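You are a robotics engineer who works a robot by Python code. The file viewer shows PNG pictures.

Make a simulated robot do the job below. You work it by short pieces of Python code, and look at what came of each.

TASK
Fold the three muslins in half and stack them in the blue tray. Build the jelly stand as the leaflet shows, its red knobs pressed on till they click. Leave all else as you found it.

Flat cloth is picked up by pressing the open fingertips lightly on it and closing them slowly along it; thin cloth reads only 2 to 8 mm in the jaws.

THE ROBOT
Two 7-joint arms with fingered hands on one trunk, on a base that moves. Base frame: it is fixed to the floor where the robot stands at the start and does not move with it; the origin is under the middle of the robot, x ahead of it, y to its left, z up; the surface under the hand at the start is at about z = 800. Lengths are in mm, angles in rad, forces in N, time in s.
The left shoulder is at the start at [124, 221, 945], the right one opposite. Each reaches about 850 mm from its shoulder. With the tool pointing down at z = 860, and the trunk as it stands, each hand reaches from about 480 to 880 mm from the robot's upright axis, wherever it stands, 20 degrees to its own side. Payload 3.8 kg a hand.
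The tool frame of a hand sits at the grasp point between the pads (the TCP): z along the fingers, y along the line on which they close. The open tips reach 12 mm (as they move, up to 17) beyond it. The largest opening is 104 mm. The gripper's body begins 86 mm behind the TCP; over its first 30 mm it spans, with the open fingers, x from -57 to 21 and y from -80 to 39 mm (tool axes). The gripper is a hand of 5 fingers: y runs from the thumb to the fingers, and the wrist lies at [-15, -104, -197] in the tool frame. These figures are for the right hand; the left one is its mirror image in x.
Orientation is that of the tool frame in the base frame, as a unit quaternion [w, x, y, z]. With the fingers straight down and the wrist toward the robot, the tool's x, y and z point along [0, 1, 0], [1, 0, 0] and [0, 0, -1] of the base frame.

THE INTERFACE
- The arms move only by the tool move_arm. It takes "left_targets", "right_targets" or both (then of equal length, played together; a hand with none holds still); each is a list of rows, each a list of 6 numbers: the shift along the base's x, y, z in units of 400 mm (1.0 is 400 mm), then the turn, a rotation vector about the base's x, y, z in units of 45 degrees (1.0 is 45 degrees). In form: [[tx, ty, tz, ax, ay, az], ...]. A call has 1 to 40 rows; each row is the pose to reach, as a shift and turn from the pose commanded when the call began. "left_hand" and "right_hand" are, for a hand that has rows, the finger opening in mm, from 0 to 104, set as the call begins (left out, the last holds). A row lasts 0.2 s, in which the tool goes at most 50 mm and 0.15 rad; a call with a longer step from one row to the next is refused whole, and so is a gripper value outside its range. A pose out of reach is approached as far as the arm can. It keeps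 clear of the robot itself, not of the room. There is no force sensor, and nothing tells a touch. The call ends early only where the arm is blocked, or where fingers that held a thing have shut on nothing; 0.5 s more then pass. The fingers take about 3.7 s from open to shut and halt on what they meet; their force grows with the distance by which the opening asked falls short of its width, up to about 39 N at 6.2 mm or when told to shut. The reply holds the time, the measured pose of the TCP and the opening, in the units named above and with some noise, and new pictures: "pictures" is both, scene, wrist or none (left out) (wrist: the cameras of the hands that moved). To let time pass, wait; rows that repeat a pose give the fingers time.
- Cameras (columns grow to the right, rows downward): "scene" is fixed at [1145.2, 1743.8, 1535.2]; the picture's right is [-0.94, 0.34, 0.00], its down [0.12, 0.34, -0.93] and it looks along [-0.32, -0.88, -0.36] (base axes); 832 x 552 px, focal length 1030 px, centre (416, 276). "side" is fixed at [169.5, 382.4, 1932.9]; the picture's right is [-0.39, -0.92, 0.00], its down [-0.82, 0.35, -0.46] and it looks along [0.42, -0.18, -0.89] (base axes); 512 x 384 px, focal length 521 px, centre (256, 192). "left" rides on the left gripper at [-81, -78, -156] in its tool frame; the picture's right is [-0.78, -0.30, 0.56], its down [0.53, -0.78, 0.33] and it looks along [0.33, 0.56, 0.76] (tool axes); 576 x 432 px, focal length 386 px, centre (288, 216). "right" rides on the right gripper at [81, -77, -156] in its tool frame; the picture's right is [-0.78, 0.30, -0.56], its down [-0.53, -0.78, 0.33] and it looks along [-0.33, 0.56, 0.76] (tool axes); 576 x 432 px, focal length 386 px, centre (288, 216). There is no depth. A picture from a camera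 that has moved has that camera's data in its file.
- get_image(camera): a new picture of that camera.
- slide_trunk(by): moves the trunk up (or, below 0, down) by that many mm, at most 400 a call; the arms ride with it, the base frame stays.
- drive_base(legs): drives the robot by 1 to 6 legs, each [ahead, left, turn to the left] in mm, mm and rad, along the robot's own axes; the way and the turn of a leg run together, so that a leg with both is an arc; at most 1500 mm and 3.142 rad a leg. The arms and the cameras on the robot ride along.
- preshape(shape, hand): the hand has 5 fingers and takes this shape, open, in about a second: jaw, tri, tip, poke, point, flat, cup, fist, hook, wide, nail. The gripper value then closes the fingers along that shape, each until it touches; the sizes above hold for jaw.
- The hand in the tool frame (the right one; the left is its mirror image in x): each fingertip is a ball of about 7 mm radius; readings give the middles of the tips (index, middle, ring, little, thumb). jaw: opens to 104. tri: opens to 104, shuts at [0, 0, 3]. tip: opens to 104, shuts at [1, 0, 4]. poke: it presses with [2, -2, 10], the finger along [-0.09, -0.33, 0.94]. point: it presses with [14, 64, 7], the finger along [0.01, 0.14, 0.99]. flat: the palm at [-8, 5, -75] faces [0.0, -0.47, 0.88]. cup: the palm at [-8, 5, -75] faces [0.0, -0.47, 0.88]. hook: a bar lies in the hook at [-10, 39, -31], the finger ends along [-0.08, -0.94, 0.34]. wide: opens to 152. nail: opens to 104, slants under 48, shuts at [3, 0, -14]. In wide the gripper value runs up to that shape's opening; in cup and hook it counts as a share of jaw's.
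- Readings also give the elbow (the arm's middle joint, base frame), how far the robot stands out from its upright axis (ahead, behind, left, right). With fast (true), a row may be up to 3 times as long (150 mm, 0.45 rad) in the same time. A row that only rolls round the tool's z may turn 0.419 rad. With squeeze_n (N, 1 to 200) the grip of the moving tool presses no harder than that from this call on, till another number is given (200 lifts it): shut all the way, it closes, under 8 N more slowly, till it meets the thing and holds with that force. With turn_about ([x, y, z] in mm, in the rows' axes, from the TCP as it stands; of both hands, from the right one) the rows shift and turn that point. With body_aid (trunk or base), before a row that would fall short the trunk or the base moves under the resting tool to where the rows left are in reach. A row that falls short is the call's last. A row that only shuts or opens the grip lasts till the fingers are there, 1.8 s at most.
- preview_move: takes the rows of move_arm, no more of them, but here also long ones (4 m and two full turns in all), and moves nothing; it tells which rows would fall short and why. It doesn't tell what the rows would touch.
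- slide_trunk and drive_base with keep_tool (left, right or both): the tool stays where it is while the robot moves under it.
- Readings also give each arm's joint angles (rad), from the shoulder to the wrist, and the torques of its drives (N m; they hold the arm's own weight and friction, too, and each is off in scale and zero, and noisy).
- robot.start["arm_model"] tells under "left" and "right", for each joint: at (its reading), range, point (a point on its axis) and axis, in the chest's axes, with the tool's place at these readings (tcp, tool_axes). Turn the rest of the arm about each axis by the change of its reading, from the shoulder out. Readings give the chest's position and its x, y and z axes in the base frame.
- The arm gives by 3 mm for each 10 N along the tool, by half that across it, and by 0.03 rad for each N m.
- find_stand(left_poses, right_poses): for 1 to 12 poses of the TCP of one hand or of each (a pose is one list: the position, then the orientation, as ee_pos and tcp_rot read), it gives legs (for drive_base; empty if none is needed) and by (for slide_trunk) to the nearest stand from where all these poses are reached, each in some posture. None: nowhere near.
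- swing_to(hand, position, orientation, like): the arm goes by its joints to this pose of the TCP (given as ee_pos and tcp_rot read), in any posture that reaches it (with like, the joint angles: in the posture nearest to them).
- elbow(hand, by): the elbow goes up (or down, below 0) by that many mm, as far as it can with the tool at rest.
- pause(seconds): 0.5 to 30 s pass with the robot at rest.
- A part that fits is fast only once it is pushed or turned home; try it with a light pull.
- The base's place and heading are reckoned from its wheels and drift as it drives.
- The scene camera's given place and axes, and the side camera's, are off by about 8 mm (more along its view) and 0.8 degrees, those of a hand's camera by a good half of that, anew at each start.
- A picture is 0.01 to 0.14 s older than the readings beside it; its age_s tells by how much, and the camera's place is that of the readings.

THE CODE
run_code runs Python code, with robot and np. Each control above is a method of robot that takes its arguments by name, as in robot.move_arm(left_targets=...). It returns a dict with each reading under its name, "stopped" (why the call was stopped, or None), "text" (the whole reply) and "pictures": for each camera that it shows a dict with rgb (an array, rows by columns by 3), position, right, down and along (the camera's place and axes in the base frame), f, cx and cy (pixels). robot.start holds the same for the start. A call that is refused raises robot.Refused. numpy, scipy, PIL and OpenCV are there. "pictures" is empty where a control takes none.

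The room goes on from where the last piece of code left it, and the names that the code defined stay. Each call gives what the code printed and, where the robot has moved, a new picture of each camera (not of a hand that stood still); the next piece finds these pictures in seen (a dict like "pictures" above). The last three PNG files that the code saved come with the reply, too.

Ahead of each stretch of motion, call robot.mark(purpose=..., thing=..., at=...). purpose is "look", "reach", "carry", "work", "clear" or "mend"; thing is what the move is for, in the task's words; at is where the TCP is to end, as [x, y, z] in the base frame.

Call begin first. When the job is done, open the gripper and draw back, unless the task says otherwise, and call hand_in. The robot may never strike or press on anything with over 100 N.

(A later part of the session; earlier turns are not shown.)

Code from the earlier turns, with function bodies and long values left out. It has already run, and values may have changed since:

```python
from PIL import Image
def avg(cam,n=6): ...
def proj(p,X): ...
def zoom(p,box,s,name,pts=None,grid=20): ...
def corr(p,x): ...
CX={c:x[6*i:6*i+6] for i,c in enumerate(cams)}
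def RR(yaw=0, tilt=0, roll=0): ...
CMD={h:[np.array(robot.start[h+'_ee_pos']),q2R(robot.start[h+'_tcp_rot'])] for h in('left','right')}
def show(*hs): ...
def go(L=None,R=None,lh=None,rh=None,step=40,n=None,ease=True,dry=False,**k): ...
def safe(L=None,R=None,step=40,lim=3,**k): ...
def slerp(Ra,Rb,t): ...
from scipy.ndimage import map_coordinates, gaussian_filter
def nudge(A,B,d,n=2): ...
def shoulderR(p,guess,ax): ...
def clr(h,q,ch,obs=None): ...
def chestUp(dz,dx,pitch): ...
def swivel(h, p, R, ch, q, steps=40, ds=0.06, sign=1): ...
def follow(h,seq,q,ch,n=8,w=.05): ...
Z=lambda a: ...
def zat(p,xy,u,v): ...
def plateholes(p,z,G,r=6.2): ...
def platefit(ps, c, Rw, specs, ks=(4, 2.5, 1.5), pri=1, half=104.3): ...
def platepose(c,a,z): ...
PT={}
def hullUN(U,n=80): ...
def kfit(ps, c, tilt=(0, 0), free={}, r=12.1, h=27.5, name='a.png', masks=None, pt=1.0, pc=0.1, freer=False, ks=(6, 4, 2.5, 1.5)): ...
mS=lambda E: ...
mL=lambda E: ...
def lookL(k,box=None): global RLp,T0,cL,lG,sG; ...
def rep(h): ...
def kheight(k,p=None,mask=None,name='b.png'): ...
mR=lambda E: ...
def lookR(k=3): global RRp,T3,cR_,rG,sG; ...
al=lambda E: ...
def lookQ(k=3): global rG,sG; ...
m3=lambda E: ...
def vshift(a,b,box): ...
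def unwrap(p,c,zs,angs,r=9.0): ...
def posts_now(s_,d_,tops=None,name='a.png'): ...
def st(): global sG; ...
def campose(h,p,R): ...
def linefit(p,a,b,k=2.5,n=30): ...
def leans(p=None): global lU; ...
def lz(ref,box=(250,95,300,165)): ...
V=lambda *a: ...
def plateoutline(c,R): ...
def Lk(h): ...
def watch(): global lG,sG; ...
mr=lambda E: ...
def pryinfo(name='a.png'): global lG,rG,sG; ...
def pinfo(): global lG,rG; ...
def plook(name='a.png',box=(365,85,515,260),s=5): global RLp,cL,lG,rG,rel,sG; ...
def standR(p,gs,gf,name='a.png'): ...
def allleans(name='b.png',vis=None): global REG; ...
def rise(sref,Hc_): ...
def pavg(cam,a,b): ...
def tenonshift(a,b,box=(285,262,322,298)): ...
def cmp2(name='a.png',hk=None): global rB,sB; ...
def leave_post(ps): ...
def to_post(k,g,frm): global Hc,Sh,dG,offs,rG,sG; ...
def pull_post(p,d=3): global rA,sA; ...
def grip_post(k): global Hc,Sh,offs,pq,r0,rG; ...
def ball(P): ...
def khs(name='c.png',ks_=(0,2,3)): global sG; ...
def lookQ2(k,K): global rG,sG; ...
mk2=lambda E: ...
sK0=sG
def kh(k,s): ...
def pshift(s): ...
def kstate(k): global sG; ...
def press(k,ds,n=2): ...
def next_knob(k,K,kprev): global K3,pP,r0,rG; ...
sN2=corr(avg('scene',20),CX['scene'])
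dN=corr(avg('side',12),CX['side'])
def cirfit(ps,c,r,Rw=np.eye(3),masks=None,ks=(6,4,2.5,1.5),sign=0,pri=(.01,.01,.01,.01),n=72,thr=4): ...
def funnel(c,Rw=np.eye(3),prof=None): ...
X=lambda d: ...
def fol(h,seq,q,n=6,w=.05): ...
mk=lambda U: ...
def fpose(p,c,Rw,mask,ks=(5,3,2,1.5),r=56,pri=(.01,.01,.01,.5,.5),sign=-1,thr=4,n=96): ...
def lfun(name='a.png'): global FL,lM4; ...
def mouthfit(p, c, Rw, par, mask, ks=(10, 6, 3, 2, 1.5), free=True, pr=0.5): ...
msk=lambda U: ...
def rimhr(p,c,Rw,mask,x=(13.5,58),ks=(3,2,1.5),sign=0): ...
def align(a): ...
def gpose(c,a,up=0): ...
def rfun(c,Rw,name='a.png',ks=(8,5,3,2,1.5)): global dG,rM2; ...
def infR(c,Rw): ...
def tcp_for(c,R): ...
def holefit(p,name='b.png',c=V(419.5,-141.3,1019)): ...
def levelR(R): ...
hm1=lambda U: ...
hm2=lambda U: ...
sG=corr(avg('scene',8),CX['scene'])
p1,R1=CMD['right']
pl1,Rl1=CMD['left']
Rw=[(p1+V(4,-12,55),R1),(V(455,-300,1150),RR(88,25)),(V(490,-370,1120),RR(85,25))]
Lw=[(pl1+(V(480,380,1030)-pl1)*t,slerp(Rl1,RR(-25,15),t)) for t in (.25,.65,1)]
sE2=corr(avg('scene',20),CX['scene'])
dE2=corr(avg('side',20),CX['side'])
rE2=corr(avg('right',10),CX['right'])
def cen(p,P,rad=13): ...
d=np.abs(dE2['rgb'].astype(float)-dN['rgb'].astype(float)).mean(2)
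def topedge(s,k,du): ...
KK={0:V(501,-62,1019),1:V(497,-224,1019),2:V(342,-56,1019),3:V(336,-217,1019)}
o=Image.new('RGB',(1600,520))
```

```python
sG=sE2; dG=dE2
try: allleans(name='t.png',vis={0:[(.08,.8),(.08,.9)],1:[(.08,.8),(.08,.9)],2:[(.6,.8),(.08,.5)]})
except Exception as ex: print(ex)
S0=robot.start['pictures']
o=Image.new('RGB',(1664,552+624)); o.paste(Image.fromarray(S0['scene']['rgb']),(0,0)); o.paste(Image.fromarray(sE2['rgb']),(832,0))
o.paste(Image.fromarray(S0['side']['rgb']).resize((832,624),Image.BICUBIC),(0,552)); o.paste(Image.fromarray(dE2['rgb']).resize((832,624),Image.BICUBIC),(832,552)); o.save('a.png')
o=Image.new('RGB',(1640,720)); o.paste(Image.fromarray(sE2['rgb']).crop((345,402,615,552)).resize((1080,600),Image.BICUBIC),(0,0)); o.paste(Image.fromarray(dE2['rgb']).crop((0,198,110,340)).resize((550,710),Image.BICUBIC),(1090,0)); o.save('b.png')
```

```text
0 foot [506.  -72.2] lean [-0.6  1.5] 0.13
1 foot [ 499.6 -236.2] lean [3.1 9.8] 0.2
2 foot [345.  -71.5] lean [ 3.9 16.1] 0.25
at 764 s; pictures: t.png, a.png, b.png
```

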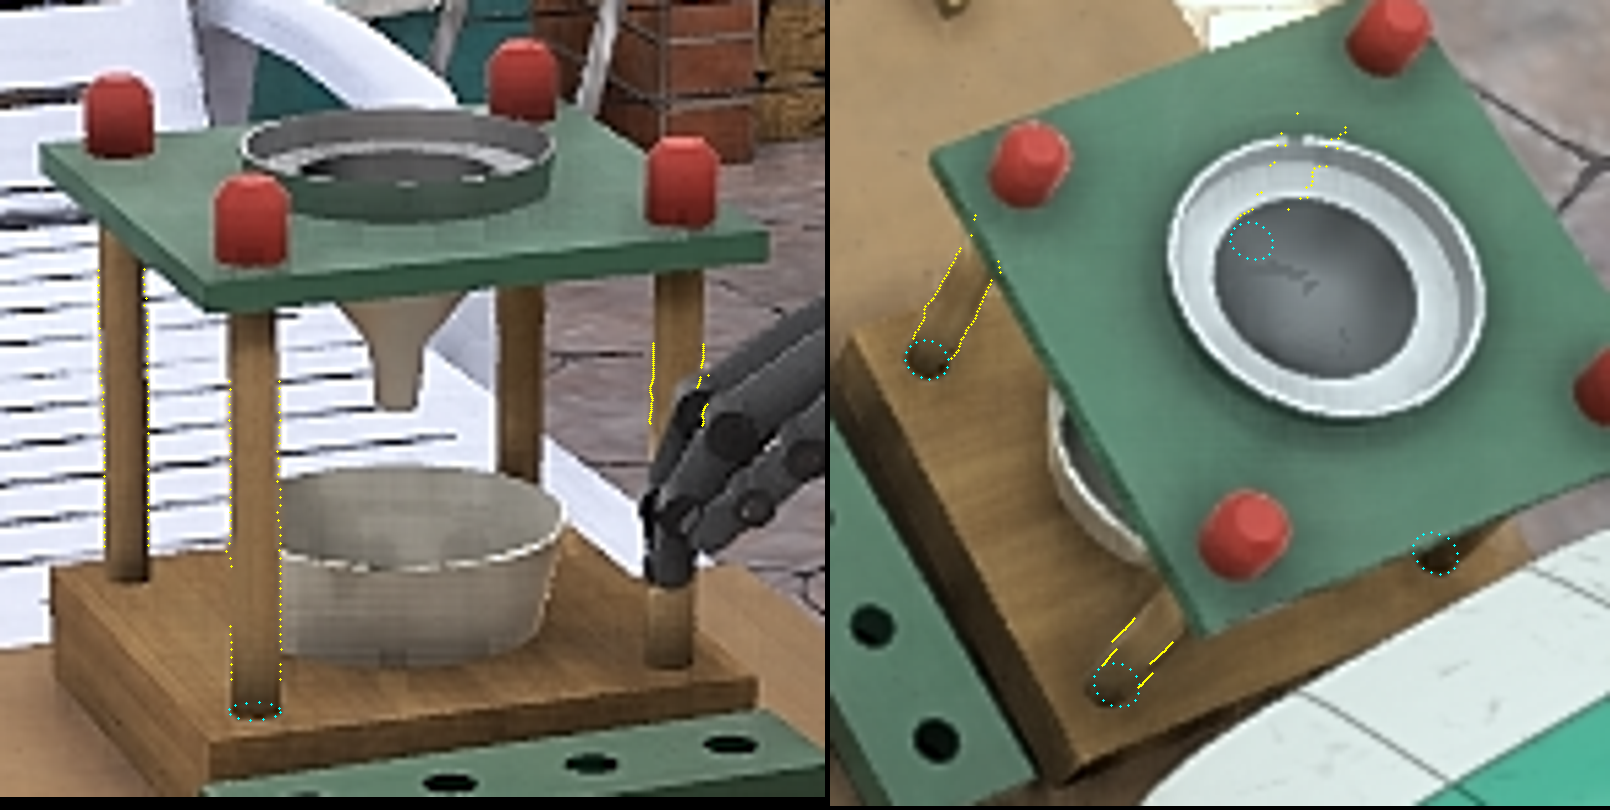

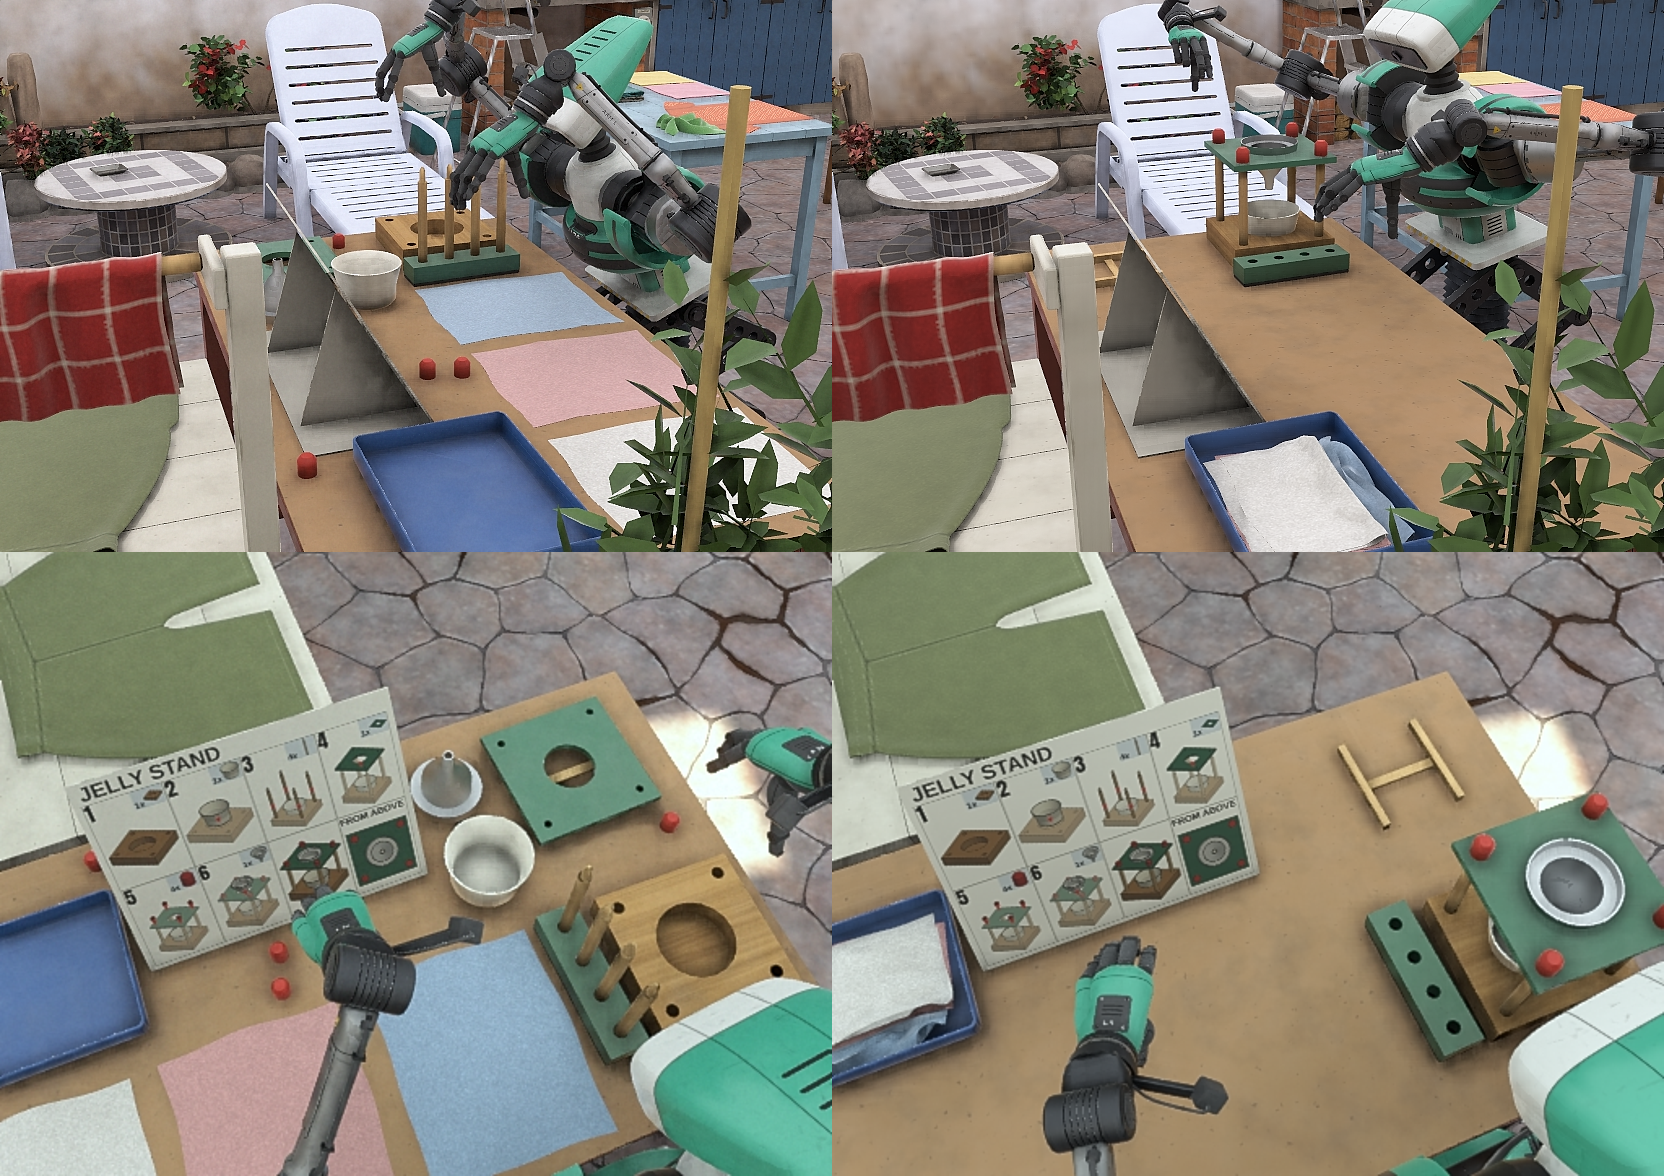

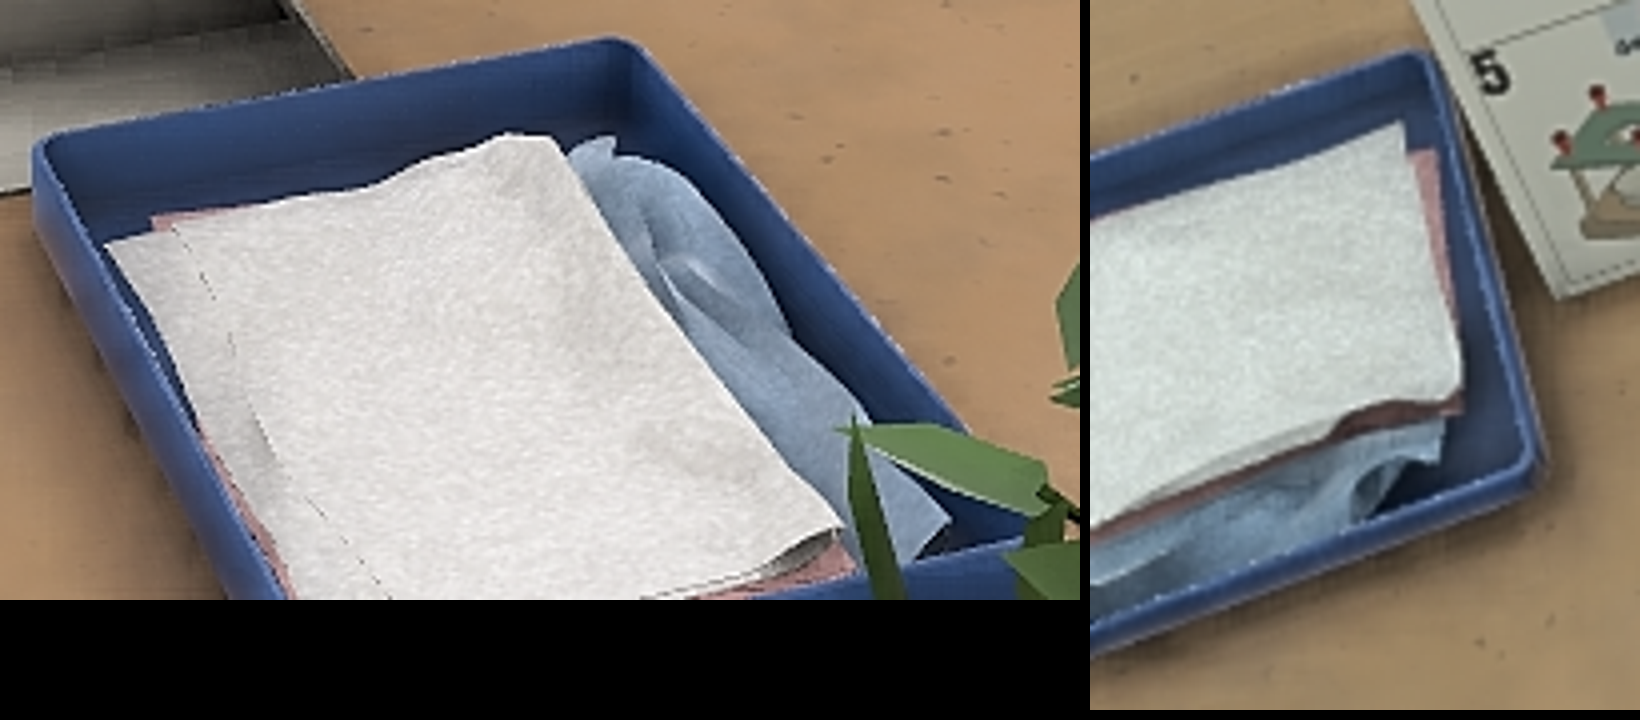

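Request:
hand_in()

```text
Handed in.
```

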